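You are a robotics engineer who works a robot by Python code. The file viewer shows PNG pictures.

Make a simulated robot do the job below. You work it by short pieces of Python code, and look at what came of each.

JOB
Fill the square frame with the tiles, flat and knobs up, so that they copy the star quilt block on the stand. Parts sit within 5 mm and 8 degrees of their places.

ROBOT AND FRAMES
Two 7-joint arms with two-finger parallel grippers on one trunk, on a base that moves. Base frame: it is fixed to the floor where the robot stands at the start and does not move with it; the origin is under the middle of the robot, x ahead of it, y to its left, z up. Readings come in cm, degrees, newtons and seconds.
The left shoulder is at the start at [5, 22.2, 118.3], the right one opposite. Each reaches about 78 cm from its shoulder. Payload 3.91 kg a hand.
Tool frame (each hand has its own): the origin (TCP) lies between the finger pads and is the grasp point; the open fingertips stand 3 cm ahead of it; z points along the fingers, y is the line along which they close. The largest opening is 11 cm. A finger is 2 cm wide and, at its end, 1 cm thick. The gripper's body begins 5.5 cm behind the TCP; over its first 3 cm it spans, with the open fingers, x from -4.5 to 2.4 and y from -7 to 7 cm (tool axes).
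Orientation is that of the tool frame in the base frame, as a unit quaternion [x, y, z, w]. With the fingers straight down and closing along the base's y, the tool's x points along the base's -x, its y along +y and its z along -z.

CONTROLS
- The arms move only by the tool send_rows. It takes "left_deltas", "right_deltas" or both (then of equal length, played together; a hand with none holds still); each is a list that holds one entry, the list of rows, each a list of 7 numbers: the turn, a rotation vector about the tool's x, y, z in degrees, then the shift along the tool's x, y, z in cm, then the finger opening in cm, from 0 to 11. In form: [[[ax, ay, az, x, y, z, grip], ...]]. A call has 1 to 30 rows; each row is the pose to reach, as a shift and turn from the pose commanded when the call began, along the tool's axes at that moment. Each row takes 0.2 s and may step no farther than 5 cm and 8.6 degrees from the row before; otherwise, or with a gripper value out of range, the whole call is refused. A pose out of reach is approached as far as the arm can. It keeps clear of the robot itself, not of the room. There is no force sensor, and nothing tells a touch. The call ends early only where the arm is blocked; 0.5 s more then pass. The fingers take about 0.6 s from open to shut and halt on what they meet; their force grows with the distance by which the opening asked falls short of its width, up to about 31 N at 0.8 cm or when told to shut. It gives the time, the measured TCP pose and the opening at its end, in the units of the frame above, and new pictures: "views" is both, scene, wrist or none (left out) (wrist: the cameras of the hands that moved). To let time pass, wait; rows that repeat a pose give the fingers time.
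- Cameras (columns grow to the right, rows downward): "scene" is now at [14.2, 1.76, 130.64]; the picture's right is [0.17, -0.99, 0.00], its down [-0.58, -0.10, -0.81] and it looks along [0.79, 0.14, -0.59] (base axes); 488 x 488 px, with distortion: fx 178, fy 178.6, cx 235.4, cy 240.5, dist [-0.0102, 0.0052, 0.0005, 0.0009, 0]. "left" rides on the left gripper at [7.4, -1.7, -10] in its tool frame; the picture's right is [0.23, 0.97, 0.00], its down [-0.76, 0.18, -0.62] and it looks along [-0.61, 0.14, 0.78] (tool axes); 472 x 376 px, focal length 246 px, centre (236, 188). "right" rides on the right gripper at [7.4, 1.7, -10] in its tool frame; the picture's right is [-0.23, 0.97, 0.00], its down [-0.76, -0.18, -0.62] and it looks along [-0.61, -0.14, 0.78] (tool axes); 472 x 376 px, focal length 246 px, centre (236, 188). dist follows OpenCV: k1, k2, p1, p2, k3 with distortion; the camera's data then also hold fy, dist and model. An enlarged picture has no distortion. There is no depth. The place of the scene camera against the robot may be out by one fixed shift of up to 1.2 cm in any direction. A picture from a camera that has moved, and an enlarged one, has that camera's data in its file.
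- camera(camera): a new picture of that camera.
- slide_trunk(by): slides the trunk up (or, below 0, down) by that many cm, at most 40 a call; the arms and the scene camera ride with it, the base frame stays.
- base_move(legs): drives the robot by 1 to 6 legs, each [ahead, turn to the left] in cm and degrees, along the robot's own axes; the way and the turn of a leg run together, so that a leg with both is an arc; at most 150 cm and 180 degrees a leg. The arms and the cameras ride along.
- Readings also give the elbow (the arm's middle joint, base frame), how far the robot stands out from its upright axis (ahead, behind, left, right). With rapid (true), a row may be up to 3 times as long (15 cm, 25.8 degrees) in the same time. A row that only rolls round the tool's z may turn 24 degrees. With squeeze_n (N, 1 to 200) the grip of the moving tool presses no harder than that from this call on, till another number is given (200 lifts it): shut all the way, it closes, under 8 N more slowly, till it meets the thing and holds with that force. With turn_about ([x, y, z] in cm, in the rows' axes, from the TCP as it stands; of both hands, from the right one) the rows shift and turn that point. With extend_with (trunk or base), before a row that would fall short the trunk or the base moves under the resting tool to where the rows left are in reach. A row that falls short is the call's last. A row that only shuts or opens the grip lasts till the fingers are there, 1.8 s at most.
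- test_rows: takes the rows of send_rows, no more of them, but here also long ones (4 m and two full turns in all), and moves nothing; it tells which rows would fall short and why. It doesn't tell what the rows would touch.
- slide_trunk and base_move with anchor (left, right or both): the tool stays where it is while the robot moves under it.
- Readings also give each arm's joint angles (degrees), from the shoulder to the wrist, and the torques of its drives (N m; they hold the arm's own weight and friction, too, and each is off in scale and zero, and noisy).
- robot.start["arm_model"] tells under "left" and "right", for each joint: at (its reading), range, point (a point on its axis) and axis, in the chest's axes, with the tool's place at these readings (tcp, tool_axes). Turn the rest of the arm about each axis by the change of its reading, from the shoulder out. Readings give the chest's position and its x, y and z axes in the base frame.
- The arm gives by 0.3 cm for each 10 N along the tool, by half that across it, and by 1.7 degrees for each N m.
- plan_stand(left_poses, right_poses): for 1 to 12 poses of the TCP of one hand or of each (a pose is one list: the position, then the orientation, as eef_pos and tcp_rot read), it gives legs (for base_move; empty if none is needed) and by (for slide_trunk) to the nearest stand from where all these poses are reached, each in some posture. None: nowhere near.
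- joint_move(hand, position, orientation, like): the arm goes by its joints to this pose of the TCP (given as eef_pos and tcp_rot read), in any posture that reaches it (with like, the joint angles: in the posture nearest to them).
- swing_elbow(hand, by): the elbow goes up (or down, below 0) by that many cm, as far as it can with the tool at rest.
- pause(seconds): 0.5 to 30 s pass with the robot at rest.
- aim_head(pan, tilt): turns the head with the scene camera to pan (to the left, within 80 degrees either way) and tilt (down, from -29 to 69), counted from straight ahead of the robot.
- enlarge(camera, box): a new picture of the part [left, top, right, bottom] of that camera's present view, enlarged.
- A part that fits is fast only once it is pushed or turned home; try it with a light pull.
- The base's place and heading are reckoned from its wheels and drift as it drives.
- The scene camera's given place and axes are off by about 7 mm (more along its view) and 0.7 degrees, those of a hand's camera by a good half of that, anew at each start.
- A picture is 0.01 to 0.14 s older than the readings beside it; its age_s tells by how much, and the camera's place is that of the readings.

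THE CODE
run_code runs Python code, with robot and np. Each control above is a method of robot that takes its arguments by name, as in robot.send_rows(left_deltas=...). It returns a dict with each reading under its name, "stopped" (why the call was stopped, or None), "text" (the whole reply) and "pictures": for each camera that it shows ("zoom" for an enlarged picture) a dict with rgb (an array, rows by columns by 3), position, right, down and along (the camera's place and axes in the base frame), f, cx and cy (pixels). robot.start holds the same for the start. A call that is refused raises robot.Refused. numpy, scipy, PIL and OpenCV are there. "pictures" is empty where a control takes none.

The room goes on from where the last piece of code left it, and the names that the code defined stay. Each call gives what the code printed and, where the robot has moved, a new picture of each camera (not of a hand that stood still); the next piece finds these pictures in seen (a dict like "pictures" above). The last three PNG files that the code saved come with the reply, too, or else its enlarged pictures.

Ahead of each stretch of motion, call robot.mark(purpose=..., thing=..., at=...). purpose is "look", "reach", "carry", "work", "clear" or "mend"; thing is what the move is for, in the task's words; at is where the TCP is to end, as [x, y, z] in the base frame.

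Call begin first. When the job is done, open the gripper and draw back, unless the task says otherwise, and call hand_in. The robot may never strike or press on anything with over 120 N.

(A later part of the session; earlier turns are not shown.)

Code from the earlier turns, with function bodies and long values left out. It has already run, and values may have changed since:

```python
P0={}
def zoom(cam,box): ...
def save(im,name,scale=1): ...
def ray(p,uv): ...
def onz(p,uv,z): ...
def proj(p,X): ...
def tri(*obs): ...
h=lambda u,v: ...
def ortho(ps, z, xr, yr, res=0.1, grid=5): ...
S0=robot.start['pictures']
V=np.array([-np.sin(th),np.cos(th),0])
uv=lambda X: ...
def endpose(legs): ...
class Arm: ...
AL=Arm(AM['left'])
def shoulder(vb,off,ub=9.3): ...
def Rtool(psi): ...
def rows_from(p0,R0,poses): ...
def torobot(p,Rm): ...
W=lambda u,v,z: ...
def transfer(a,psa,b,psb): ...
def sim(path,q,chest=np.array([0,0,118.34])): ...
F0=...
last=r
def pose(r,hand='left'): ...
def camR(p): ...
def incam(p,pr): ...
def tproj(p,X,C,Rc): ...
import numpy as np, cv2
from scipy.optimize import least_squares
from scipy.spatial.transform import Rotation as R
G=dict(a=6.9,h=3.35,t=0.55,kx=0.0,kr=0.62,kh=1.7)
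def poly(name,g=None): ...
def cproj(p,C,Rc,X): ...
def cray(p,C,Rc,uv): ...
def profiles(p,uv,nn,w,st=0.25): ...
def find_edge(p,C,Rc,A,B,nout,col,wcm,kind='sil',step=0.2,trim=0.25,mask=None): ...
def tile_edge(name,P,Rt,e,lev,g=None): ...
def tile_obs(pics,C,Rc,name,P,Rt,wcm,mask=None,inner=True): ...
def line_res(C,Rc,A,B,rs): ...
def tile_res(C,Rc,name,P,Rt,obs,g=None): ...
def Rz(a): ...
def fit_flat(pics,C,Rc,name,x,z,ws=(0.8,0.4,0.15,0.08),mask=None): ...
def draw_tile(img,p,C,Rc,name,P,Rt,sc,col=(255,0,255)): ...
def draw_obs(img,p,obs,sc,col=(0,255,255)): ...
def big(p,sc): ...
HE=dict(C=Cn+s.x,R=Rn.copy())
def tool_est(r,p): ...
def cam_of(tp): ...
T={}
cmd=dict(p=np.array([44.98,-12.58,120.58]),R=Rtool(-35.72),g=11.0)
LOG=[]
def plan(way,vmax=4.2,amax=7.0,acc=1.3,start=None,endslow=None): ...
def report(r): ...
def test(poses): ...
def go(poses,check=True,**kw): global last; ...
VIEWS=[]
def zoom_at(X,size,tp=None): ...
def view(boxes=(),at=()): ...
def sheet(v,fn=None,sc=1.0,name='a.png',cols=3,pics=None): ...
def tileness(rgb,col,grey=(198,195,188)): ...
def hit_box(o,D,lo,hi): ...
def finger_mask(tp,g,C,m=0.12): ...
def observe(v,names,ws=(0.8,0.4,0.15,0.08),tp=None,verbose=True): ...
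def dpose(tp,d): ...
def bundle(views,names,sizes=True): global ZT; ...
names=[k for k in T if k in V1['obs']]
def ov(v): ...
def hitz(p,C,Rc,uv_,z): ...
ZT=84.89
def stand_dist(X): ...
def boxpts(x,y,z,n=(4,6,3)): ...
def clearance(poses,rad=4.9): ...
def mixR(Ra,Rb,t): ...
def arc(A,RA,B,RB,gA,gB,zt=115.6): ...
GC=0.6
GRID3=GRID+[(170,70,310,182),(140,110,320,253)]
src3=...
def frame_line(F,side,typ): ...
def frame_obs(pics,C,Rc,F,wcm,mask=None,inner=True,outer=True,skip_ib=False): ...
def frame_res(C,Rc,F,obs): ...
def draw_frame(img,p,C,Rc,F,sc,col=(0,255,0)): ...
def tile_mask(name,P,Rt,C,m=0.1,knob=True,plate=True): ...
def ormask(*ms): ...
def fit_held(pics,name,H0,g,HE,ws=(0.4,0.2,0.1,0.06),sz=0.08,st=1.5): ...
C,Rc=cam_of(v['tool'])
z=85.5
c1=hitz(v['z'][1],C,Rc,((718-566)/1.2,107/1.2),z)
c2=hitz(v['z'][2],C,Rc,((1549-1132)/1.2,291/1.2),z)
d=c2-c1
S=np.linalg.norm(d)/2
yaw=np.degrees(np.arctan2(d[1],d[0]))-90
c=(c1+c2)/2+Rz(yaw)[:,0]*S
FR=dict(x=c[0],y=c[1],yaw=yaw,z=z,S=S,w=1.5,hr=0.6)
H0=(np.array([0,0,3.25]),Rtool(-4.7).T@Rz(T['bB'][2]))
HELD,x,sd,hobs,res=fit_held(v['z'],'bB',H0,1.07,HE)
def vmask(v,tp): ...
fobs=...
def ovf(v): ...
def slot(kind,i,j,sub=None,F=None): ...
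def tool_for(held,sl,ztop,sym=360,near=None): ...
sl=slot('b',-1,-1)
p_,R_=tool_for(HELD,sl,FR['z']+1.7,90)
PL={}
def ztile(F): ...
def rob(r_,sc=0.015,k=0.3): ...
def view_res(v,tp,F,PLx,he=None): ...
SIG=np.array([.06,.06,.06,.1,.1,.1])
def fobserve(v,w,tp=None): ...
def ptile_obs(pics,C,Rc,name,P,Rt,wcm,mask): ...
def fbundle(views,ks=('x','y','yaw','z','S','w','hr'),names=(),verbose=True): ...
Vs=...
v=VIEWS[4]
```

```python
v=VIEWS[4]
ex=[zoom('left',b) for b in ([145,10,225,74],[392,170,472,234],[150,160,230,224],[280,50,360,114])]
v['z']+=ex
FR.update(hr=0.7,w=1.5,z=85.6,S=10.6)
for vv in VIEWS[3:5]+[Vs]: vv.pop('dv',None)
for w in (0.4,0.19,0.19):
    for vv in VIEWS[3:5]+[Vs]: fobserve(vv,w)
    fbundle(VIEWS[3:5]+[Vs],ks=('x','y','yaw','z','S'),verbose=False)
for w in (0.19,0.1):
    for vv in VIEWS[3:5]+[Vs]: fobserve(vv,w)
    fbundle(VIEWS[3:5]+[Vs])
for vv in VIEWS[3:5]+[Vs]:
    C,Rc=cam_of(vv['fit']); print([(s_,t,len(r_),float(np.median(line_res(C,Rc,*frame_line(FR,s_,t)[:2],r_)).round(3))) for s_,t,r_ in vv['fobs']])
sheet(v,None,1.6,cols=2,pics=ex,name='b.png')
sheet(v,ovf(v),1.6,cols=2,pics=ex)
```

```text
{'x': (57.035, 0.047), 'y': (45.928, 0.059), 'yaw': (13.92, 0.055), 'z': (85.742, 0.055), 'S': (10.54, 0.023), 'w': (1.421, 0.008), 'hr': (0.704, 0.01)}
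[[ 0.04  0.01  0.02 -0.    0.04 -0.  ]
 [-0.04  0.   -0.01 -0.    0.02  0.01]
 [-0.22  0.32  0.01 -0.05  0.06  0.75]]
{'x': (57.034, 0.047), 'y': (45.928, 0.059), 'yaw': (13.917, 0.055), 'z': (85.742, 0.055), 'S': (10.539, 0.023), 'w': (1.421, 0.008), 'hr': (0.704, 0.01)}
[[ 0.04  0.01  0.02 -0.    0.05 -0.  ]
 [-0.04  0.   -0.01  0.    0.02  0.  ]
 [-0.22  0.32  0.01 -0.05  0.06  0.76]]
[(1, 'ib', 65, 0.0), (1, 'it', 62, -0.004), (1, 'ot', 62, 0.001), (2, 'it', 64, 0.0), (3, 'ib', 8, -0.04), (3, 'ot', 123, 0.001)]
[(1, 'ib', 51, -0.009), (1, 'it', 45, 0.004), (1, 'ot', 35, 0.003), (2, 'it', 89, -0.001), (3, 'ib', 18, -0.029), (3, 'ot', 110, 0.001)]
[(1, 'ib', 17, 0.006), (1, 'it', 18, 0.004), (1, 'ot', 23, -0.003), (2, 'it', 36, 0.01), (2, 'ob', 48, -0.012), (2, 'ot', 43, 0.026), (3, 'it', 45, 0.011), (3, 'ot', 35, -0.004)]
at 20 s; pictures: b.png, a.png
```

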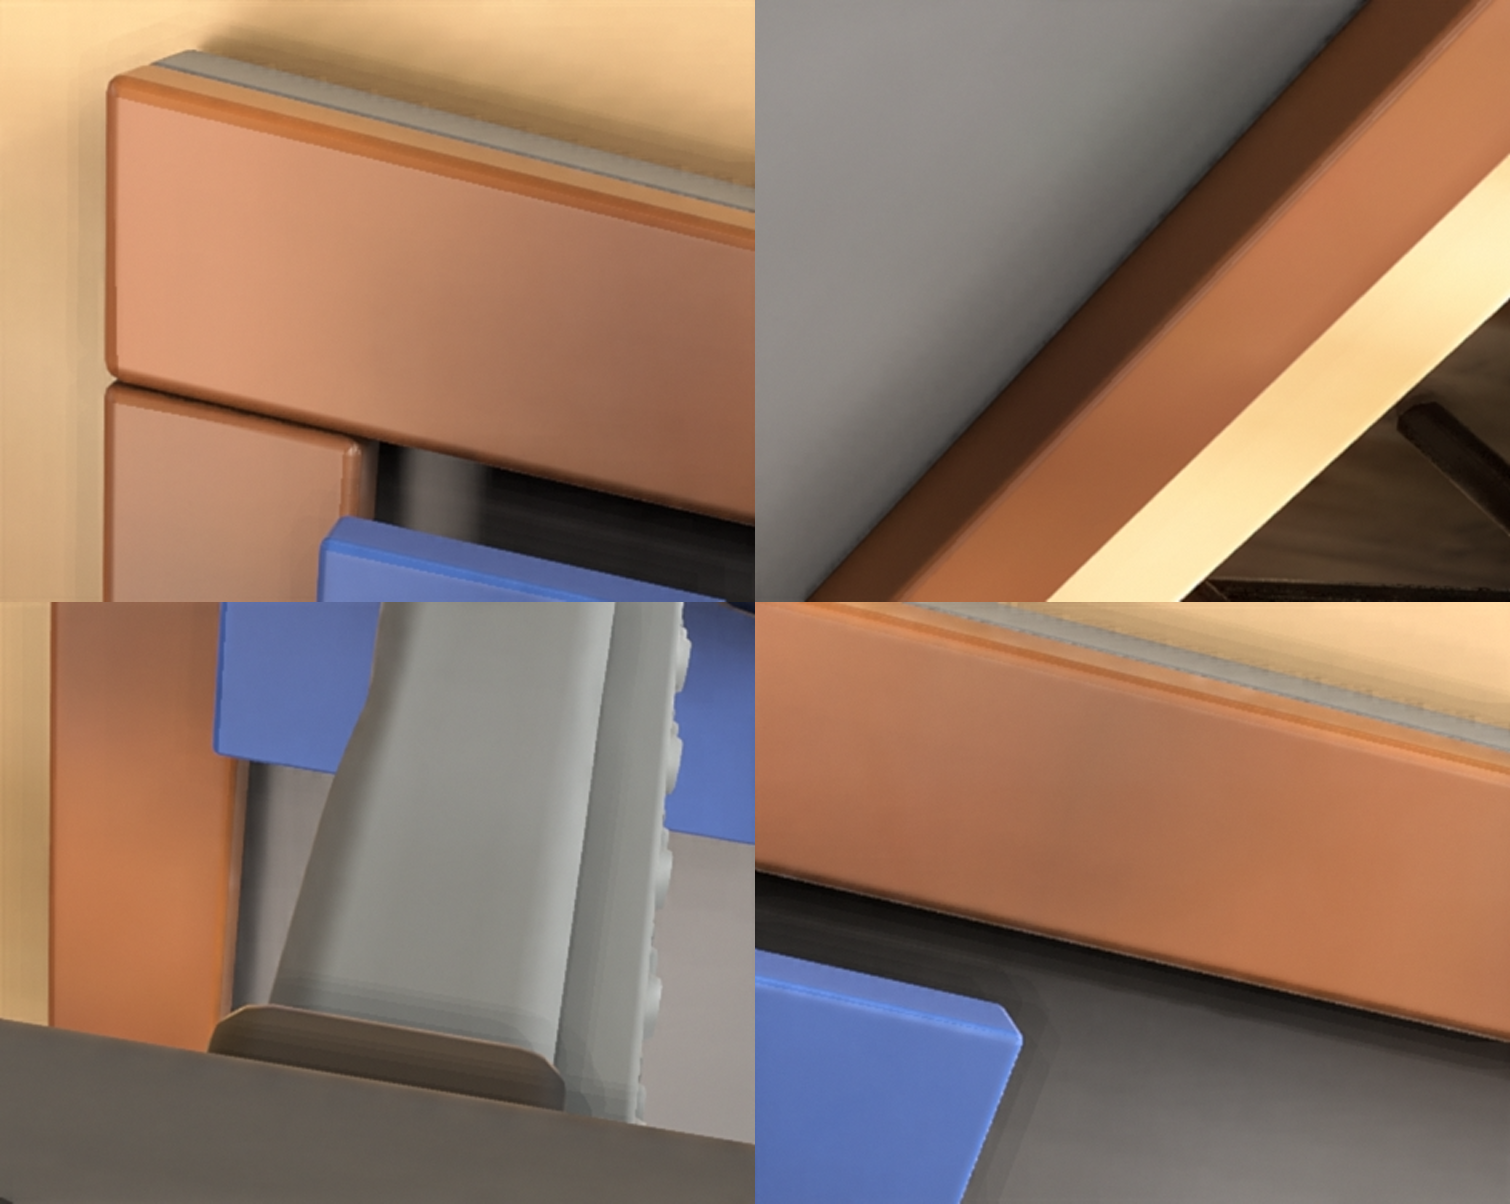

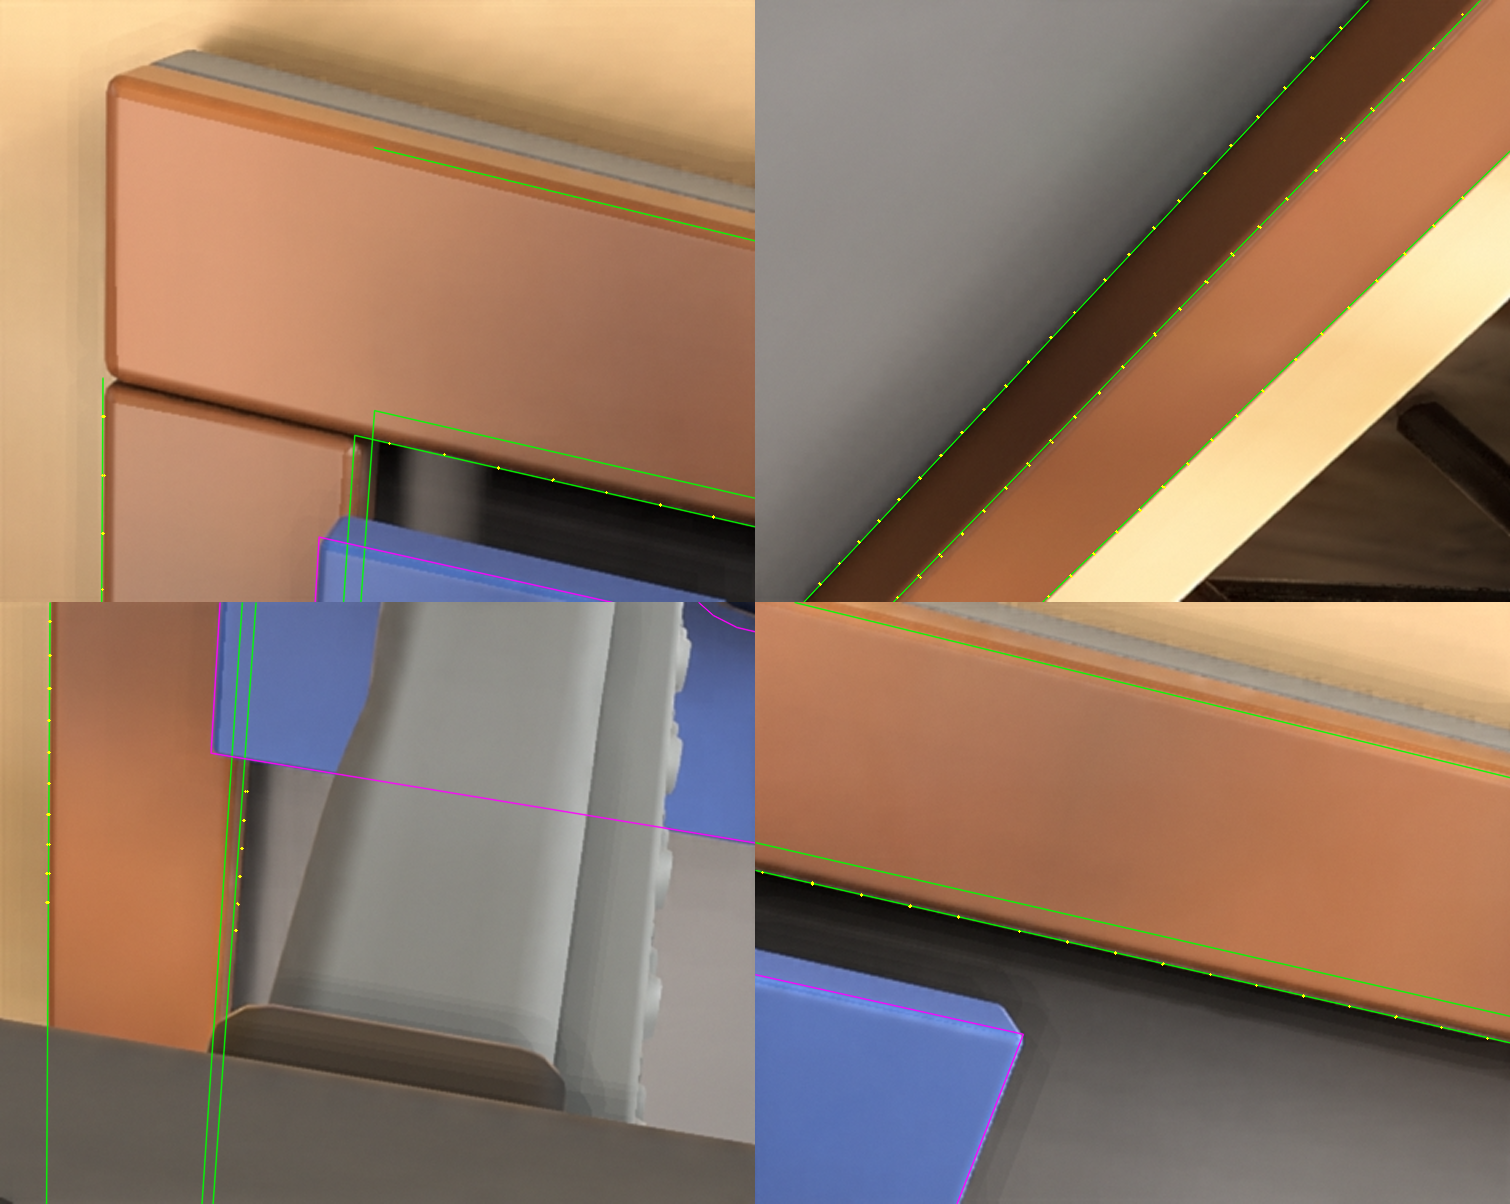

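```python
src4=r'''
def edge_res(C,Rc,A,B,ns,nu,rs,rad):
    """ns: outward side normal, nu: outward normal of the flat face at this edge"""
    n=np.cross(A-C,B-C); n/=np.linalg.norm(n); a,b=n@ns,n@nu
    sil=a*b>0
    if (a+b if sil else a-b)<0: n=-n
    d=rs@Rc.T; T=(B-A)/np.linalg.norm(B-A); w=(A-C)-((A-C)@T)*T
    r=(d@n)*np.linalg.norm(w)/np.sqrt(np.maximum(1-(d@T)**2,1e-3))
    return r+rad*(abs(a)+abs(b)-1) if sil else 0.4*r
def tile_res(C,Rc,name,P,Rt,obs,g=None):
    if not obs: return np.zeros(0)
    q=poly(name,g); out=[]
    for e,lev,rs in obs:
        d=q[(e+1)%len(q)]-q[e]; ns=Rt@np.array([d[1],-d[0],0])/np.linalg.norm(d)
        out.append(edge_res(C,Rc,*tile_edge(name,P,Rt,e,lev,g),ns,Rt[:,2]*(1-2*lev),rs,0.05))
    return np.concatenate(out)
def frame_res1(C,Rc,F,s,t,rs):
    A,B,n=frame_line(F,s,t)
    return edge_res(C,Rc,A,B,n if t[0]=='o' else -n,np.array([0,0,1. if t[1]=='t' else -1.]),rs,0.08)
def frame_res(C,Rc,F,obs):
    if not obs: return np.zeros(0)
    return np.concatenate([frame_res1(C,Rc,F,*o) for o in obs])
'''
open('vis.py','a').write(src4); exec(src4)
s_=bundle(VIEWS[:3],names)
print(G, (G['a']/2-G['h'])/2**.5)
for w in (0.12,0.08):
    for vv in VIEWS[3:5]+[Vs]: fobserve(vv,w)
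    fbundle(VIEWS[3:5]+[Vs],verbose=w<0.1)
for vv in VIEWS[3:5]+[Vs]:
    C,Rc=cam_of(vv['fit']); print([(s_,t,len(r_),float(np.median(frame_res1(C,Rc,FR,s_,t,r_)).round(3))) for s_,t,r_ in vv['fobs']])
for vv in VIEWS[3:5]:
    HELD,x,sd,hobs,res=fit_held(vv['z'],'bB',H0,1.07,HE); print(x.round(3),sd.round(3),len(res),np.median(np.abs(res)))
    vv['held']=('bB',HELD); vv['hobs']=hobs
```

```text
HE [-0.397  0.376 -0.084  0.252 -0.338  0.195] +- [0.025 0.026 0.03  0.071 0.087 0.113]
z,a,h,t [84.884  6.923  3.4    0.533] +- [0.075 0.016 0.009 0.009]
[[ 0.   -0.01 -0.02 -0.02  0.01 -0.01]
 [ 0.   -0.    0.05 -0.01 -0.04  0.02]
 [-0.    0.01 -0.03 -0.    0.03 -0.02]]
{'a': np.float64(6.922700111342669), 'h': np.float64(3.399607388907692), 't': np.float64(0.5329654648842207), 'kx': 0.273, 'kr': 0.6, 'kh': 1.6} 0.04365865835711302
{'x': (57.026, 0.049), 'y': (45.924, 0.06), 'yaw': (13.901, 0.056), 'z': (85.758, 0.058), 'S': (10.516, 0.025), 'w': (1.462, 0.011), 'hr': (0.755, 0.014)}
[[ 0.04  0.    0.02  0.01  0.01 -0.01]
 [-0.04 -0.   -0.    0.    0.02 -0.01]
 [-0.21  0.33 -0.   -0.04  0.05  0.75]]
[(1, 'ib', 65, 0.001), (1, 'it', 62, 0.002), (1, 'ot', 62, 0.001), (2, 'it', 63, 0.0), (3, 'ib', 8, 0.013), (3, 'ot', 125, 0.0)]
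[(1, 'ib', 52, 0.007), (1, 'it', 46, -0.001), (1, 'ot', 35, 0.006), (2, 'it', 91, 0.001), (3, 'ib', 19, 0.008), (3, 'ot', 112, 0.001)]
[(1, 'ib', 17, -0.007), (1, 'it', 18, -0.002), (1, 'ot', 23, -0.002), (2, 'it', 36, -0.014), (2, 'ob', 48, -0.009), (2, 'ot', 43, 0.01), (3, 'it', 46, -0.017), (3, 'ot', 34, -0.008)]
[-1.000e-03 -2.800e-02 -7.200e-02  1.160e-01 -2.850e-01  1.087e+00] [0.007 0.007 0.013 0.339 0.512 0.114] 294 0.0027433572682090904
[-1.000e-03 -4.200e-02 -3.900e-02  4.900e-02  8.800e-02  1.111e+00] [0.007 0.006 0.012 0.267 0.456 0.108] 334 0.0022390642132090292
at 20 s; pictures: none, as the robot has not moved
```

```python
G.update(a=6.92,h=3.403,t=0.53,kx=0.275)
def slot(i,j,sub=None,F=None):
    F=F or FR; S=F['S']; ga=0.04; pc=S-ga-G['a']/2; hi=G['h']/3+G['kx']; ap=G['h']-hi
    if sub is None: loc=np.array([i*pc,j*pc,0.]); op=-np.array([i,j,0.]); yaw=0
    else:
        e=np.array([i,j,0.]); d=Rz(sub)[:,0]; c=d@e; yaw=sub; rc=S-ga-G['h']-0.02
        if c<-0.5: loc=e*(S-ga-hi); op=-e*1.2                      # white
        elif c>0.5: loc=e*(rc-0.05-ap); op=-e*1.5                  # green
        else: loc=e*rc-d*(pc-G['a']/2-0.05-hi); op=-e*2.0+d*0.83   # red
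    Rf=Rz(F['yaw'])
    return np.r_[(np.array([F['x'],F['y'],0])+Rf@loc)[:2],F['yaw']+yaw],Rf@op
def corrected(v,pd,Rd):
    f=v['fit'];c=v['cmd']
    return c[0]+(pd-f[0]),Rd@f[1].T@c[1]
def held_world(v):
    k,(P,Rt)=v['held']; tp=v['fit']; return tp[0]+tp[1]@P,tp[1]@Rt
def held_err(v,sl,sym):
    P,Rt=held_world(v); yaw=np.degrees(np.arctan2(Rt[1,0],Rt[0,0]))
    e=Rz(-FR['yaw'])@np.r_[P[:2]-sl[:2],P[2]-ztile(FR)]
    return np.r_[e,(yaw-sl[2]+sym/2)%sym-sym/2,np.degrees(Rz(-FR['yaw'])@Rt[:,2])[:2]].round(3)
v=VIEWS[4]; sl,op=slot(-1,-1); print(held_err(v,sl,90))
pd,Rd=tool_for(v['held'][1],sl,ztile(FR)+0.05,90); pc_,Rc_=corrected(v,pd,Rd)
def drop_path(pc_,Rc_,op,k=0.13,g=GC):
    o=op*k; h0=cmd['p'][2]-pc_[2]; ps=[]
    for hh,f in ((1.45,1),(0.9,1),(0.5,1),(0.22,0.9),(0.08,0.45),(0.0,0.0)):
        if hh<h0-0.25: ps.append((pc_+o*f+[0,0,hh],Rc_,g))
    return ps
ps=drop_path(pc_,Rc_,op); print([(p-cmd['p']).round(2) for p,_,_ in ps])
robot.mark(purpose='carry',thing='blue square tile',at=pc_.tolist())
go(ps)
GRIDP=[(0,0,170,136),(140,0,310,136),(302,20,472,156),(0,90,170,226),(140,100,320,243),(302,130,472,266),(165,55,320,178)]
v=view(GRIDP); v['held']=VIEWS[4]['held']
def measure(v,ws=(0.2,0.1,0.07),rehold=True):
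    if rehold and 'held' in v:
        k,Hh=v['held']; Hn,x,sd,hobs,res=fit_held(v['z'],k,Hh,v['r']['left_gripper_width'],HE,ws=(0.15,0.08,0.06),sz=0.05,st=0.7); v['held']=(k,Hn); v['hobs']=hobs
        print('held moved',x.round(3),'sd',sd.round(3),[(e,l,len(r_)) for e,l,r_ in hobs],np.median(np.abs(res)).round(4))
    for w in ws:
        fobserve(v,w); s,sd=fbundle([v],ks=(),verbose=False)
    C,Rc=cam_of(v['fit'])
    print('fit-cmd',(v['fit'][0]-v['cmd'][0]).round(3),np.degrees(R.from_matrix(v['fit'][1]@v['cmd'][1].T).as_rotvec()).round(2),'dv',v['dv'].round(2),'sd',sd.round(3))
    print(' rails',[(s_,t,len(r_),float(np.median(frame_res1(C,Rc,FR,s_,t,r_)).round(3))) for s_,t,r_ in v['fobs']])
measure(v); print(held_err(v,sl,90))
sheet(v,ovf(v),1.6,cols=2,pics=[v['z'][i] for i in (1,6,4,5)])
```

```text
[ 1.280e-01 -3.000e-03  1.706e+00  3.100e-02  1.000e-03 -4.550e-01]
[array([-0.04,  0.15, -0.76]), array([-0.04,  0.15, -1.16]), array([-0.05,  0.14, -1.44]), array([-0.09,  0.07, -1.58]), array([-0.13, -0.  , -1.66])]
t 21.1 stopped None dp [0.1  0.08 0.04] dR [-0.02  0.1   0.04] grip 1.07 elbow uvz [ 33.2   30.02 119.85] q [92.8, 134.2, -116.9, 99.2, 83.7, -65.7, 15.4] chest z 121.72
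view 5 est-cmd [ 0.08  0.04 -0.11] [0.01 0.08 0.01]
held moved [ 0.01  -0.01   0.029 -0.66   0.238  0.292] sd [0.011 0.043 0.022 0.466 0.6   0.156] [(0, 0, 5), (1, 0, 56), (3, 0, 64)] 0.0051
fit-cmd [ 0.041  0.018 -0.043] [0.06 0.08 0.05] dv [-0.04 -0.02  0.07  0.05 -0.    0.04] sd [0.01  0.013 0.024 0.084 0.095 0.048]
 rails [(1, 'ib', 18, 0.011), (1, 'it', 14, 0.001), (1, 'ot', 9, 0.007), (2, 'it', 78, 0.003), (2, 'ob', 56, 0.001), (2, 'ot', 54, 0.005), (3, 'ib', 5, 0.007), (3, 'it', 26, 0.001), (3, 'ot', 66, -0.001)]
[-0.025  0.056  0.032  0.372  0.592 -0.282]
at 21 s; pictures: scene, left, a.png
```

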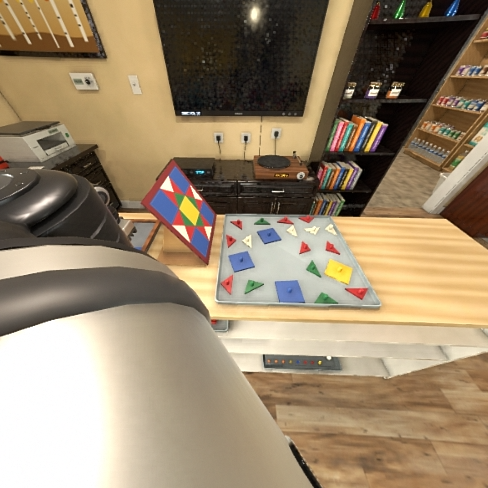

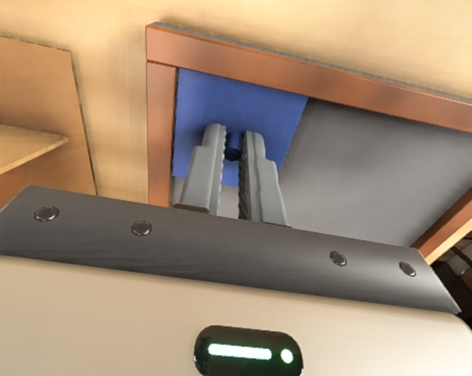

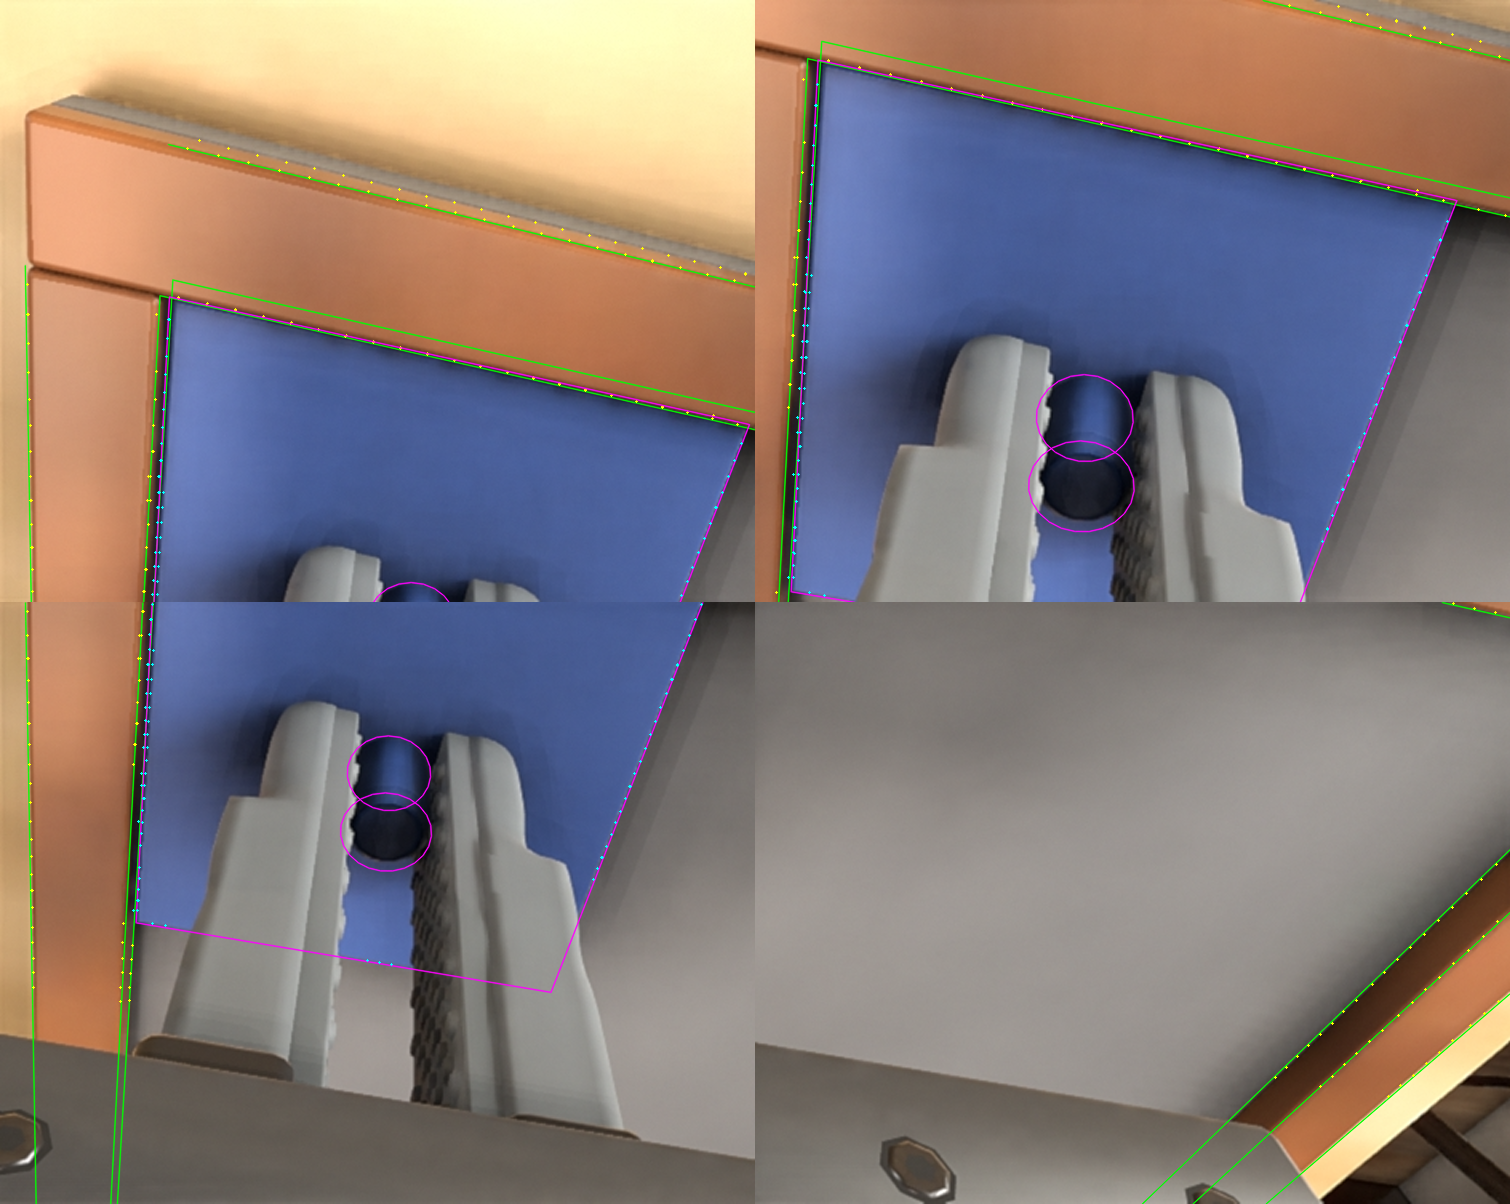

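```python
TH=13.2; GO=2.6; GR=2.0
def grasp_pose(name,psi,tilt=0,hgt=0.3):
    Rm=Rtool(psi+TH)@R.from_euler('y',-tilt,degrees=True).as_matrix(); z=Rm[:,2]
    tipz=hgt+abs(np.sin(np.radians(tilt))); K=np.r_[T[name][:2],ZT+0.9]
    tip=K+z*((ZT+tipz-K[2])/z[2]); return tip-3*z,Rm
def yaw_of(Rm):
    x=-Rm[:,0]; return np.degrees(np.arctan2(x[1],x[0]))
def mixY(Ra,Rb,t,dpsi=None):
    ya,yb=yaw_of(Ra),yaw_of(Rb); d=(yb-ya+180)%360-180
    if dpsi is not None: d+=360*round((dpsi-d)/360)
    return Rz(ya+d*t)@mixR(Rz(-ya)@Ra,Rz(-yb)@Rb,t)
def arc(A,RA,B,RB,gA,gB,zt=115.6,dpsi=None):
    a,b=uv(A),uv(B); f=lambda v:(v-a[1])/(b[1]-a[1]); um=lambda v:min(max(a[0]+(b[0]-a[0])*f(v),57),72)
    v1=a[1]+0.38*(4-a[1]); v4=min(b[1]-0.8,19+0.62*(b[1]-19))
    pts=[A+[0,0,3.5],W(a[0]+(um(v1)-a[0])*0.7,v1,a[2]+0.68*(zt-a[2])),W(um(5),5,zt-0.3),W(um(17),17,zt),W(b[0]+(um(17)-b[0])*0.25,v4,zt-8),B+[0,0,3.5]]
    s=np.r_[0,np.cumsum(np.linalg.norm(np.diff(pts,axis=0),axis=1))]; s/=s[-1]
    return [(p,mixY(RA,RB,t,dpsi),gA+(gB-gA)*t) for p,t in zip(pts,s)]
def plan_fit(way,start,nmax,**kw):
    for vm,am,acc in ((4.2,7.0,1.3),(4.5,7.6,1.5),(4.85,8.3,1.8)):
        ps=plan(way,start=start,vmax=vm,amax=am,acc=acc,**kw)
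        if len(ps)<=nmax: break
    return ps
def run(pre,ps):
    al=pre+ps
    if len(al)<=30: return go(al)
    assert test(al[1::2]+[al[-1]]).startswith('every')
    k=min(30,len(al)-4); go(al[:k]); return go(al[k:])
def tray_view(name):
    v=view([(0,40,170,176),(150,50,310,178),(302,60,472,196),(150,110,310,238),(0,110,170,246),(302,130,472,266),(100,0,250,120),(230,0,380,120)])
    C,Rc=cam_of(v['tool']); near=[k for k in T if k not in DONE and np.linalg.norm(T[k][:2]-cmd['p'][:2])<20]
    o=observe(v,near,ws=(0.5,0.25,0.12,0.08),verbose=False)
    print({k:(x-T[k]).round(2).tolist() for k,x in o.items()}); v['seen']=o; v['obs']={}
    tp=v['tool']; Pl=tp[1].T@(np.r_[o[name][:2],ZT]-tp[0]); H0=(Pl,tp[1].T@Rz(o[name][2]))
    Hn,x,sd,hobs,res=fit_held(v['z'],name,H0,v['r']['left_gripper_width'],HE,ws=(0.1,0.06),sz=0.12,st=0.2)
    print('tile in tool',Hn[0].round(3),'dz',x[2].round(3),'+-',sd[2].round(3),[(e,l,len(r_)) for e,l,r_ in hobs],np.median(np.abs(res)).round(4))
    v['inhand']=Hn; v['hobs']=hobs
    def fn(im,p,sc):
        draw_tile(im,p,HE['C'],HE['R'],name,*Hn,sc); draw_obs(im,p,hobs,sc)
    sheet(v,fn,1.2,cols=2,pics=[v['z'][1],v['z'][3]])
    return v
DONE=[]; CUR={}; WORD=dict(b='blue square tile',y='yellow square tile',r='red triangle tile',g='green triangle tile',w='white triangle tile')
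def fetch(name,psi,tilt=0,hgt=0.3,nudge=None,dpsi=None,dry=False):
    A,RA=grasp_pose(name,psi,tilt,hgt); B=cmd['p']+(nudge if nudge is not None else 0); RB=cmd['R']
    pre=([(B,RB,cmd['g'])] if nudge is not None else [])+[(B,RB,GR)]
    way=arc(A,RA,B,RB,GO,GR,dpsi=dpsi)[::-1]+[(A,RA,GO)]
    ps=plan_fit(way,dict(p=B,R=RB,g=GR),30-len(pre),endslow=0.8); c=clearance(ps,0)
    print('rows',len(pre)+len(ps),'clear of stand',c); assert c>2.2
    if dry: print(test((pre+ps)[-30:])); return
    CUR.clear(); CUR.update(name=name,psi=psi,tilt=tilt,hgt=hgt)
    robot.mark(purpose='reach',thing=WORD[name[0]],at=A.tolist())
    run(pre,ps); CUR['v']=tray_view(name)
def note_placed(v):
    k=v['held'][0]; P,Rt=held_world(v); PL[k]=np.r_[P[:2],np.degrees(np.arctan2(Rt[1,0],Rt[0,0]))]; DONE.append(k)
v=VIEWS[5]; note_placed(v); PL['bB'][:2]+=(-0.05*V)[:2]
print(cmd['p'])
fetch('bC',-26,nudge=-0.06*V)
```

```text
[51.86930776 37.48112784 88.86768474]
rows 24 clear of stand 3.5
t 26.5 stopped None dp [-0.19 -0.09  0.11] dR [-0.1   0.13  0.06] grip 2.58 elbow uvz [ 54.58  14.1  114.76] q [35.7, 74.3, -57.7, 113.0, 69.8, -76.4, 60.2] chest z 121.83
view 6 est-cmd [-0.21 -0.2   0.03] [-0.1   0.13  0.08]
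{'bC': [-0.02, -0.06, 0.02]}
tile in tool [-0.147  0.179  3.291] dz 0.042 +- 0.015 [(0, 0, 22), (1, 1, 72), (2, 1, 80), (3, 0, 34)] 0.0016
at 26 s; pictures: scene, left, a.png
```

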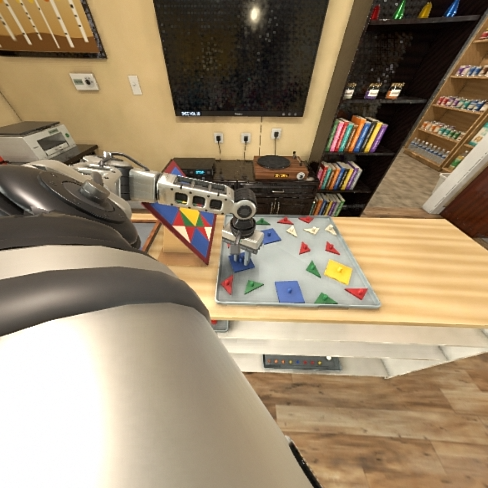

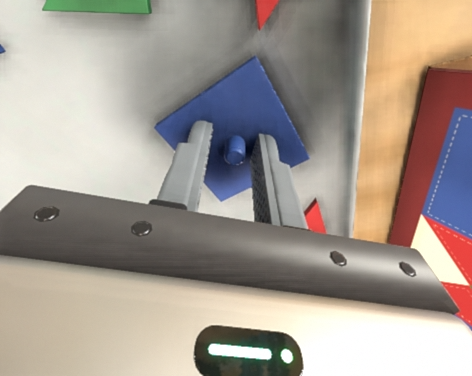

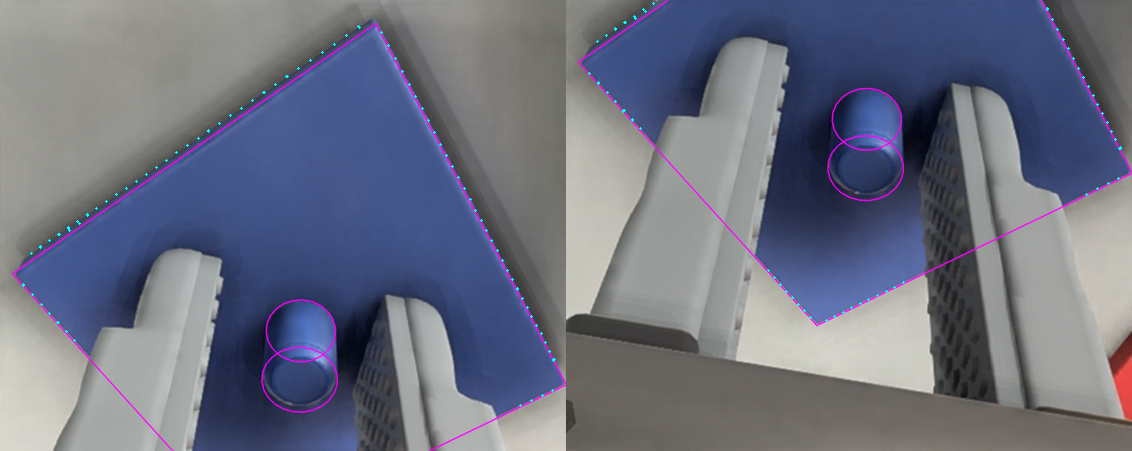

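```python
zs=zoom('scene',[130,130,250,280]); save(zs,'a.png',2)
hv=VIEWS[6]; C,Rc=cam_of(hv['tool']); zb=zoom('left',[380,40,472,114]); save(zb,'b.png')
print('stand near-bottom corner',uv(hitz(hv['full'],C,Rc,(428,67),84.4)))
r=last; CH=np.array([11.1,-8.05,121.78]); RB_=Rz(-35.75)
def simk(poses,q,k=0.0,Wt=None,it=3,marg=3,ref=None,start=None,sub=2,ch=None):
    ch=CH if ch is None else ch
    q=q.copy(); mid=AL.rng.mean(1) if ref is None else ref; half=(AL.rng[:,1]-AL.rng[:,0])/2; out=[]
    x,Rm,_,_=AL.fk(q); pp,Rp=RB_@x+ch,RB_@Rm
    for p,Rt,_ in poses:
        for j in range(1,sub+1):
            pj=RB_.T@(pp+(p-pp)*j/sub-ch); Rj=RB_.T@Rp@R.from_rotvec(R.from_matrix(Rp.T@Rt).as_rotvec()*j/sub).as_matrix()
            for i in range(it+2):
                x,Rm,pts,axs=AL.fk(q); e=np.r_[pj-x,20*R.from_matrix(Rj@Rm.T).as_rotvec()]; J=np.vstack([np.cross(axs,x-pts).T,20*axs.T])
                w=np.ones(7) if Wt is None else Wt(q)
                for tr in range(3):
                    Jp=(J*w).T@np.linalg.inv((J*w)@J.T+0.01*np.eye(6)); dq=Jp@e
                    if i==0 and k: dq+=(np.eye(7)-Jp@J)@(k*(mid-q))
                    bad=((q+dq<AL.rng[:,0]+np.radians(marg))&(dq<0))|((q+dq>AL.rng[:,1]-np.radians(marg))&(dq>0))
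                    if not (bad&(w>1e-3)).any(): break
                    w=np.where(bad,1e-4,w)
                q=q+dq
        pp,Rp=p,Rt; out.append(q.copy())
    return np.array(out)
Q=[np.radians(l[1]['left_joint angles']) for l in LOG]; CM=[l[0] for l in LOG]
c0=dict(p=VIEWS[0]['cmd'][0],R=VIEWS[0]['cmd'][1],g=11); q0=np.radians([123.2,48.9,-88.5,123.7,123.2,-99.2,78.0])
seg=[(q0,plan([(CM[0]['p'],CM[0]['R'],3)],start=c0),Q[0]),(Q[0],plan([(CM[1]['p'],CM[1]['R'],3)],start=CM[0],endslow=0.6),Q[1]),
 (Q[1],plan(arc(CM[1]['p'],CM[1]['R'],CM[2]['p'],CM[2]['R'],1,1)+[(CM[2]['p'],CM[2]['R'],1)],start=CM[1]),Q[2]),
 (Q[2],plan([(CM[3]['p'],CM[3]['R'],3)],start=CM[2],endslow=0.6),Q[3]),(Q[3],plan([(CM[4]['p'],CM[4]['R'],3)],start=CM[3],endslow=0.2),Q[4]),
 (Q[4],plan(arc(CM[5]['p'],CM[5]['R'],CM[4]['p'],CM[4]['R'],1,1)[::-1]+[(CM[5]['p'],CM[5]['R'],1)],start=CM[4],endslow=0.8),Q[5])]
for i,(qa,ps_,qb) in enumerate(seg):
    print(i,len(ps_),'real',np.degrees(qb).round(0))
    for k in (0,0.01,0.03,0.1): print('    k',k,np.degrees(simk(ps_,qa,k)[-1]).round(0))
```

```text
stand near-bottom corner [56.61 -2.92 84.4 ]
0 10 real [  94.   53. -106.   99.   90.  -77.   77.]
    k 0 [  96.   53. -108.   99.   92.  -76.   76.]
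    k 0.01 [ 88.  54. -97.  99.  87. -82.  76.]
    k 0.03 [ 74.  54. -79.  99.  81. -90.  75.]
    k 0.1 [  53.   47.  -49.   99.   67. -105.   71.]
1 7 real [  86.   49. -113.   92.   86.  -65.   76.]
    k 0 [  84.   49. -110.   92.   85.  -66.   75.]
    k 0.01 [  77.   50. -100.   92.   81.  -70.   75.]
    k 0.03 [ 66.  51. -84.  92.  74. -78.  73.]
    k 0.1 [ 43.  44. -51.  92.  59. -93.  66.]
2 22 real [ 86. 139. -97. 104.  90. -80.  14.]
    k 0 [ 97. 139. -97. 104.  84. -88.  14.]
    k 0.01 [ 89. 139. -97. 104.  89. -82.  14.]
    k 0.03 [ 79. 138. -97. 104.  95. -75.  14.]
    k 0.1 [ 67. 137. -96. 104. 102. -66.  12.]
3 6 real [  92.  135. -114.  101.   84.  -68.   16.]
    k 0 [  92.  135. -114.  101.   84.  -68.   16.]
    k 0.01 [  88.  134. -113.  101.   86.  -65.   16.]
    k 0.03 [  81.  132. -113.  101.   90.  -60.   16.]
    k 0.1 [  66.  128. -110.  101.   99.  -50.   15.]
4 4 real [  93.  134. -117.   99.   84.  -66.   15.]
    k 0 [  93.  134. -117.   99.   84.  -66.   15.]
    k 0.01 [  91.  133. -117.   99.   85.  -64.   16.]
    k 0.03 [  86.  132. -117.   99.   88.  -60.   16.]
    k 0.1 [  72.  127. -115.   99.   97.  -50.   15.]
5 22 real [ 36.  74. -58. 113.  70. -76.  60.]
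    k 0 [ 45.  76. -68. 113.  71. -74.  61.]
    k 0.01 [ 34.  74. -55. 113.  69. -77.  59.]
    k 0.03 [ 23.  71. -42. 113.  67. -81.  58.]
    k 0.1 [ 18.  69. -35. 113.  65. -84.  57.]
at 26 s; pictures: a.png, b.png
```

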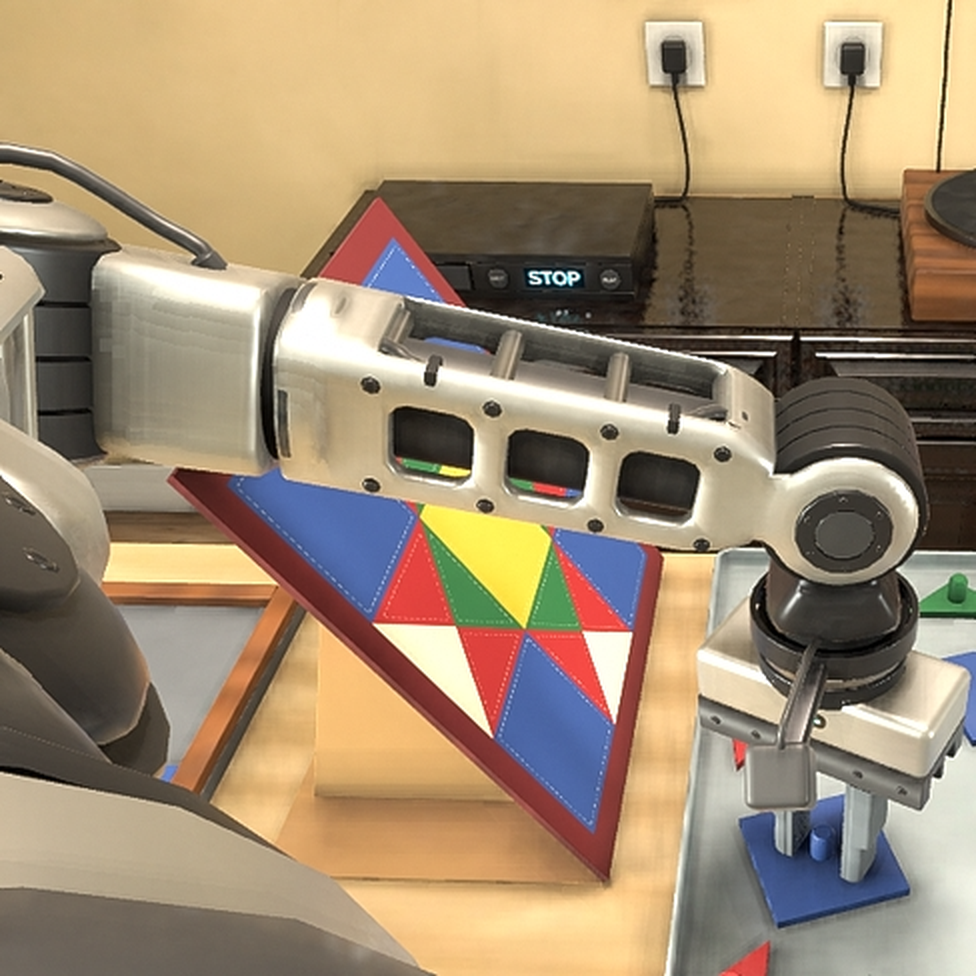

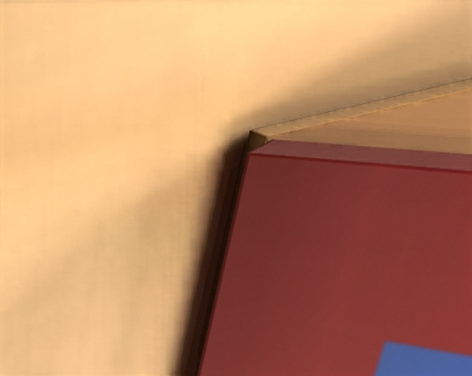

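```python
for marg in (3,6,8,10,12,15):
    print('marg',marg,[np.degrees(simk(seg[i][1],seg[i][0],0,marg=marg)[-1][[0,2]]).round(0).tolist() for i in (0,1,2,3,5)])
print('real',[np.degrees(seg[i][2][[0,2]]).round(0).tolist() for i in (0,1,2,3,5)])
def wln(q):
    lo,hi=AL.rng.T; g=np.abs((hi-lo)**2*(2*q-hi-lo)/(4*(hi-q)**2*(q-lo)**2+1e-9)); return 1/(1+g)
print('wln',[np.degrees(simk(seg[i][1],seg[i][0],0,Wt=wln)[-1][[0,2]]).round(0).tolist() for i in (0,1,2,3,5)])
for i in (2,5):
    qs=simk(seg[i][1],seg[i][0],0,marg=8)
    for (p,_,_),q in zip(seg[i][1],qs): print(uv(p),np.degrees(q).round(0),uv(RB_@AL.fk(q)[2][3]+CH))
```

```text
marg 3 [[96.0, -108.0], [84.0, -110.0], [97.0, -97.0], [92.0, -114.0], [45.0, -68.0]]
marg 6 [[96.0, -108.0], [84.0, -110.0], [72.0, -96.0], [92.0, -114.0], [45.0, -68.0]]
marg 8 [[96.0, -108.0], [84.0, -110.0], [94.0, -97.0], [92.0, -114.0], [46.0, -70.0]]
marg 10 [[96.0, -108.0], [84.0, -110.0], [97.0, -97.0], [92.0, -114.0], [48.0, -72.0]]
marg 12 [[96.0, -108.0], [84.0, -110.0], [96.0, -97.0], [92.0, -114.0], [40.0, -63.0]]
marg 15 [[96.0, -108.0], [84.0, -110.0], [96.0, -97.0], [92.0, -114.0], [40.0, -63.0]]
real [[94.0, -106.0], [86.0, -113.0], [86.0, -97.0], [92.0, -114.0], [36.0, -58.0]]
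wln [[87.0, -96.0], [82.0, -107.0], [126.0, -97.0], [97.0, -114.0], [-55.0, 4.0]]
[ 59.16 -27.41  89.  ] [  87.   49. -112.   93.   87.  -66.   76.] [ 58.74  -1.15 119.98]
[ 59.16 -27.41  91.14] [  90.   50. -112.   95.   88.  -68.   76.] [ 58.81  -0.62 120.9 ]
[ 59.16 -26.88  94.44] [  93.   53. -110.   98.   90.  -72.   76.] [ 58.83   0.61 122.26]
[ 59.16 -24.95  97.99] [  98.   58. -109.  103.   91.  -77.   76.] [ 58.66   3.16 123.55]
[ 59.17 -22.33 101.07] [ 102.   63. -108.  108.   93.  -81.   76.] [ 58.17   6.21 124.33]
[ 59.17 -19.35 103.82] [ 106.   70. -107.  112.   94.  -86.   76.] [ 57.32   9.41 124.61]
[ 59.18 -16.15 106.31] [ 110.   76. -106.  116.   96.  -91.   75.] [ 56.15  12.55 124.39]
[ 59.19 -12.79 108.58] [ 114.   82. -104.  118.   97.  -97.   73.] [ 54.71  15.46 123.71]
[ 59.2   -9.3  110.65] [ 117.   89. -101.  120.   99. -103.   70.] [ 53.09  18.03 122.66]
[ 59.21  -5.68 112.45] [ 35. 105. -23. 121. 107. -95.  64.] [ 49.32  21.27 128.38]
[ 59.22  -1.9  113.93] [ 42. 115. -32. 121. 112. -91.  56.] [ 45.4  23.4 131.5]
[ 59.24   2.02 114.95] [ 48. 122. -40. 120. 115. -91.  49.] [ 41.82  25.01 132.84]
[ 59.25   6.05 115.34] [ 53. 129. -46. 119. 115. -90.  41.] [ 38.63  26.23 133.3 ]
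[ 59.26  10.1  115.48] [ 57. 133. -52. 117. 115. -91.  34.] [ 35.94  27.08 133.3 ]
[ 59.27  14.15 115.57] [ 60. 137. -57. 113. 114. -91.  27.] [ 33.79  27.64 133.07]
[ 59.28  18.13 115.23] [ 65. 139. -62. 109. 111. -94.  21.] [ 32.47  28.46 131.45]
[ 59.29  20.58 112.05] [ 72. 139. -70. 108. 105. -93.  19.] [ 31.84  29.27 128.93]
[ 59.29  22.4  108.42] [ 78. 139. -78. 108. 100. -91.  17.] [ 31.41  29.82 126.42]
[ 59.3   24.46 104.95] [ 88. 139. -86. 105.  92. -92.  15.] [ 31.03  30.19 122.82]
[ 59.3   25.2  101.85] [ 94. 139. -92. 104.  87. -91.  14.] [ 30.87  30.18 120.26]
[59.3  25.2  99.83] [ 94. 139. -96. 104.  87. -87.  14.] [ 30.9   30.18 120.29]
[59.3 25.2 99. ] [ 94. 139. -97. 104.  86. -86.  14.] [ 30.94  30.17 120.06]
[59.06 24.65 89.86] [  92.  135. -115.  100.   84.  -67.   15.] [ 33.04  29.97 120.25]
[59.06 24.65 92.14] [  90.  136. -110.  102.   86.  -70.   15.] [ 32.45  30.07 121.03]
[59.06 24.52 95.7 ] [  88.  137. -103.  104.   88.  -75.   15.] [ 31.71  30.15 122.16]
[59.05 24.07 99.87] [ 85. 139. -95. 106.  91. -81.  14.] [ 31.16  30.16 123.35]
[ 59.04  23.35 103.99] [ 80. 139. -87. 108.  96. -84.  13.] [ 31.04  29.95 125.71]
[ 59.03  22.37 108.07] [ 82. 139. -79. 108.  98. -93.  13.] [ 31.24  30.01 125.08]
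[ 59.01  20.77 111.93] [ 80. 137. -71. 109. 101. -99.  15.] [ 32.01  29.82 126.06]
[ 58.97  18.19 115.19] [  77.  135.  -63.  110.  105. -103.   19.] [ 33.39  29.5  126.93]
[ 58.91  14.09 115.57] [  76.  131.  -60.  114.  107. -104.   25.] [ 35.36  29.09 127.17]
[ 58.86   9.91 115.48] [  74.  126.  -57.  118.  108. -103.   33.] [ 37.87  28.4  127.26]
[ 58.8    5.72 115.34] [  72.  120.  -53.  120.  109. -103.   40.] [ 40.95  27.26 127.13]
[ 58.73   1.68 114.37] [  69.  113.  -51.  122.  108. -102.   47.] [ 44.18  25.69 126.56]
[ 58.67  -1.82 112.09] [  67.  107.  -51.  124.  105. -100.   52.] [ 46.89  24.   125.71]
[ 58.62  -4.86 109.21] [ 64. 101. -53. 125. 100. -96.  56.] [ 49.22  22.21 124.62]
[ 58.59  -7.52 105.98] [ 61.  95. -56. 125.  95. -93.  59.] [ 51.18  20.34 123.29]
[ 58.56  -9.86 102.51] [ 58.  90. -59. 123.  90. -90.  60.] [ 52.8   18.44 121.72]
[ 58.54 -11.81  98.8 ] [ 55.  85. -62. 121.  84. -86.  61.] [ 54.01  16.62 120.01]
[ 58.53 -13.07  95.26] [ 53.  81. -65. 119.  79. -82.  61.] [ 54.71  15.23 118.47]
[ 58.53 -13.53  92.33] [ 50.  78. -67. 116.  76. -79.  61.] [ 54.97  14.47 117.37]
[ 58.53 -13.55  90.16] [ 48.  77. -69. 115.  74. -76.  61.] [ 55.03  14.1  116.66]
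[ 58.53 -13.55  88.78] [ 47.  76. -69. 113.  72. -74.  61.] [ 55.06  13.85 116.18]
[ 58.53 -13.55  88.18] [ 46.  76. -70. 113.  72. -74.  61.] [ 55.08  13.73 115.96]
at 26 s; pictures: none, as the robot has not moved
```

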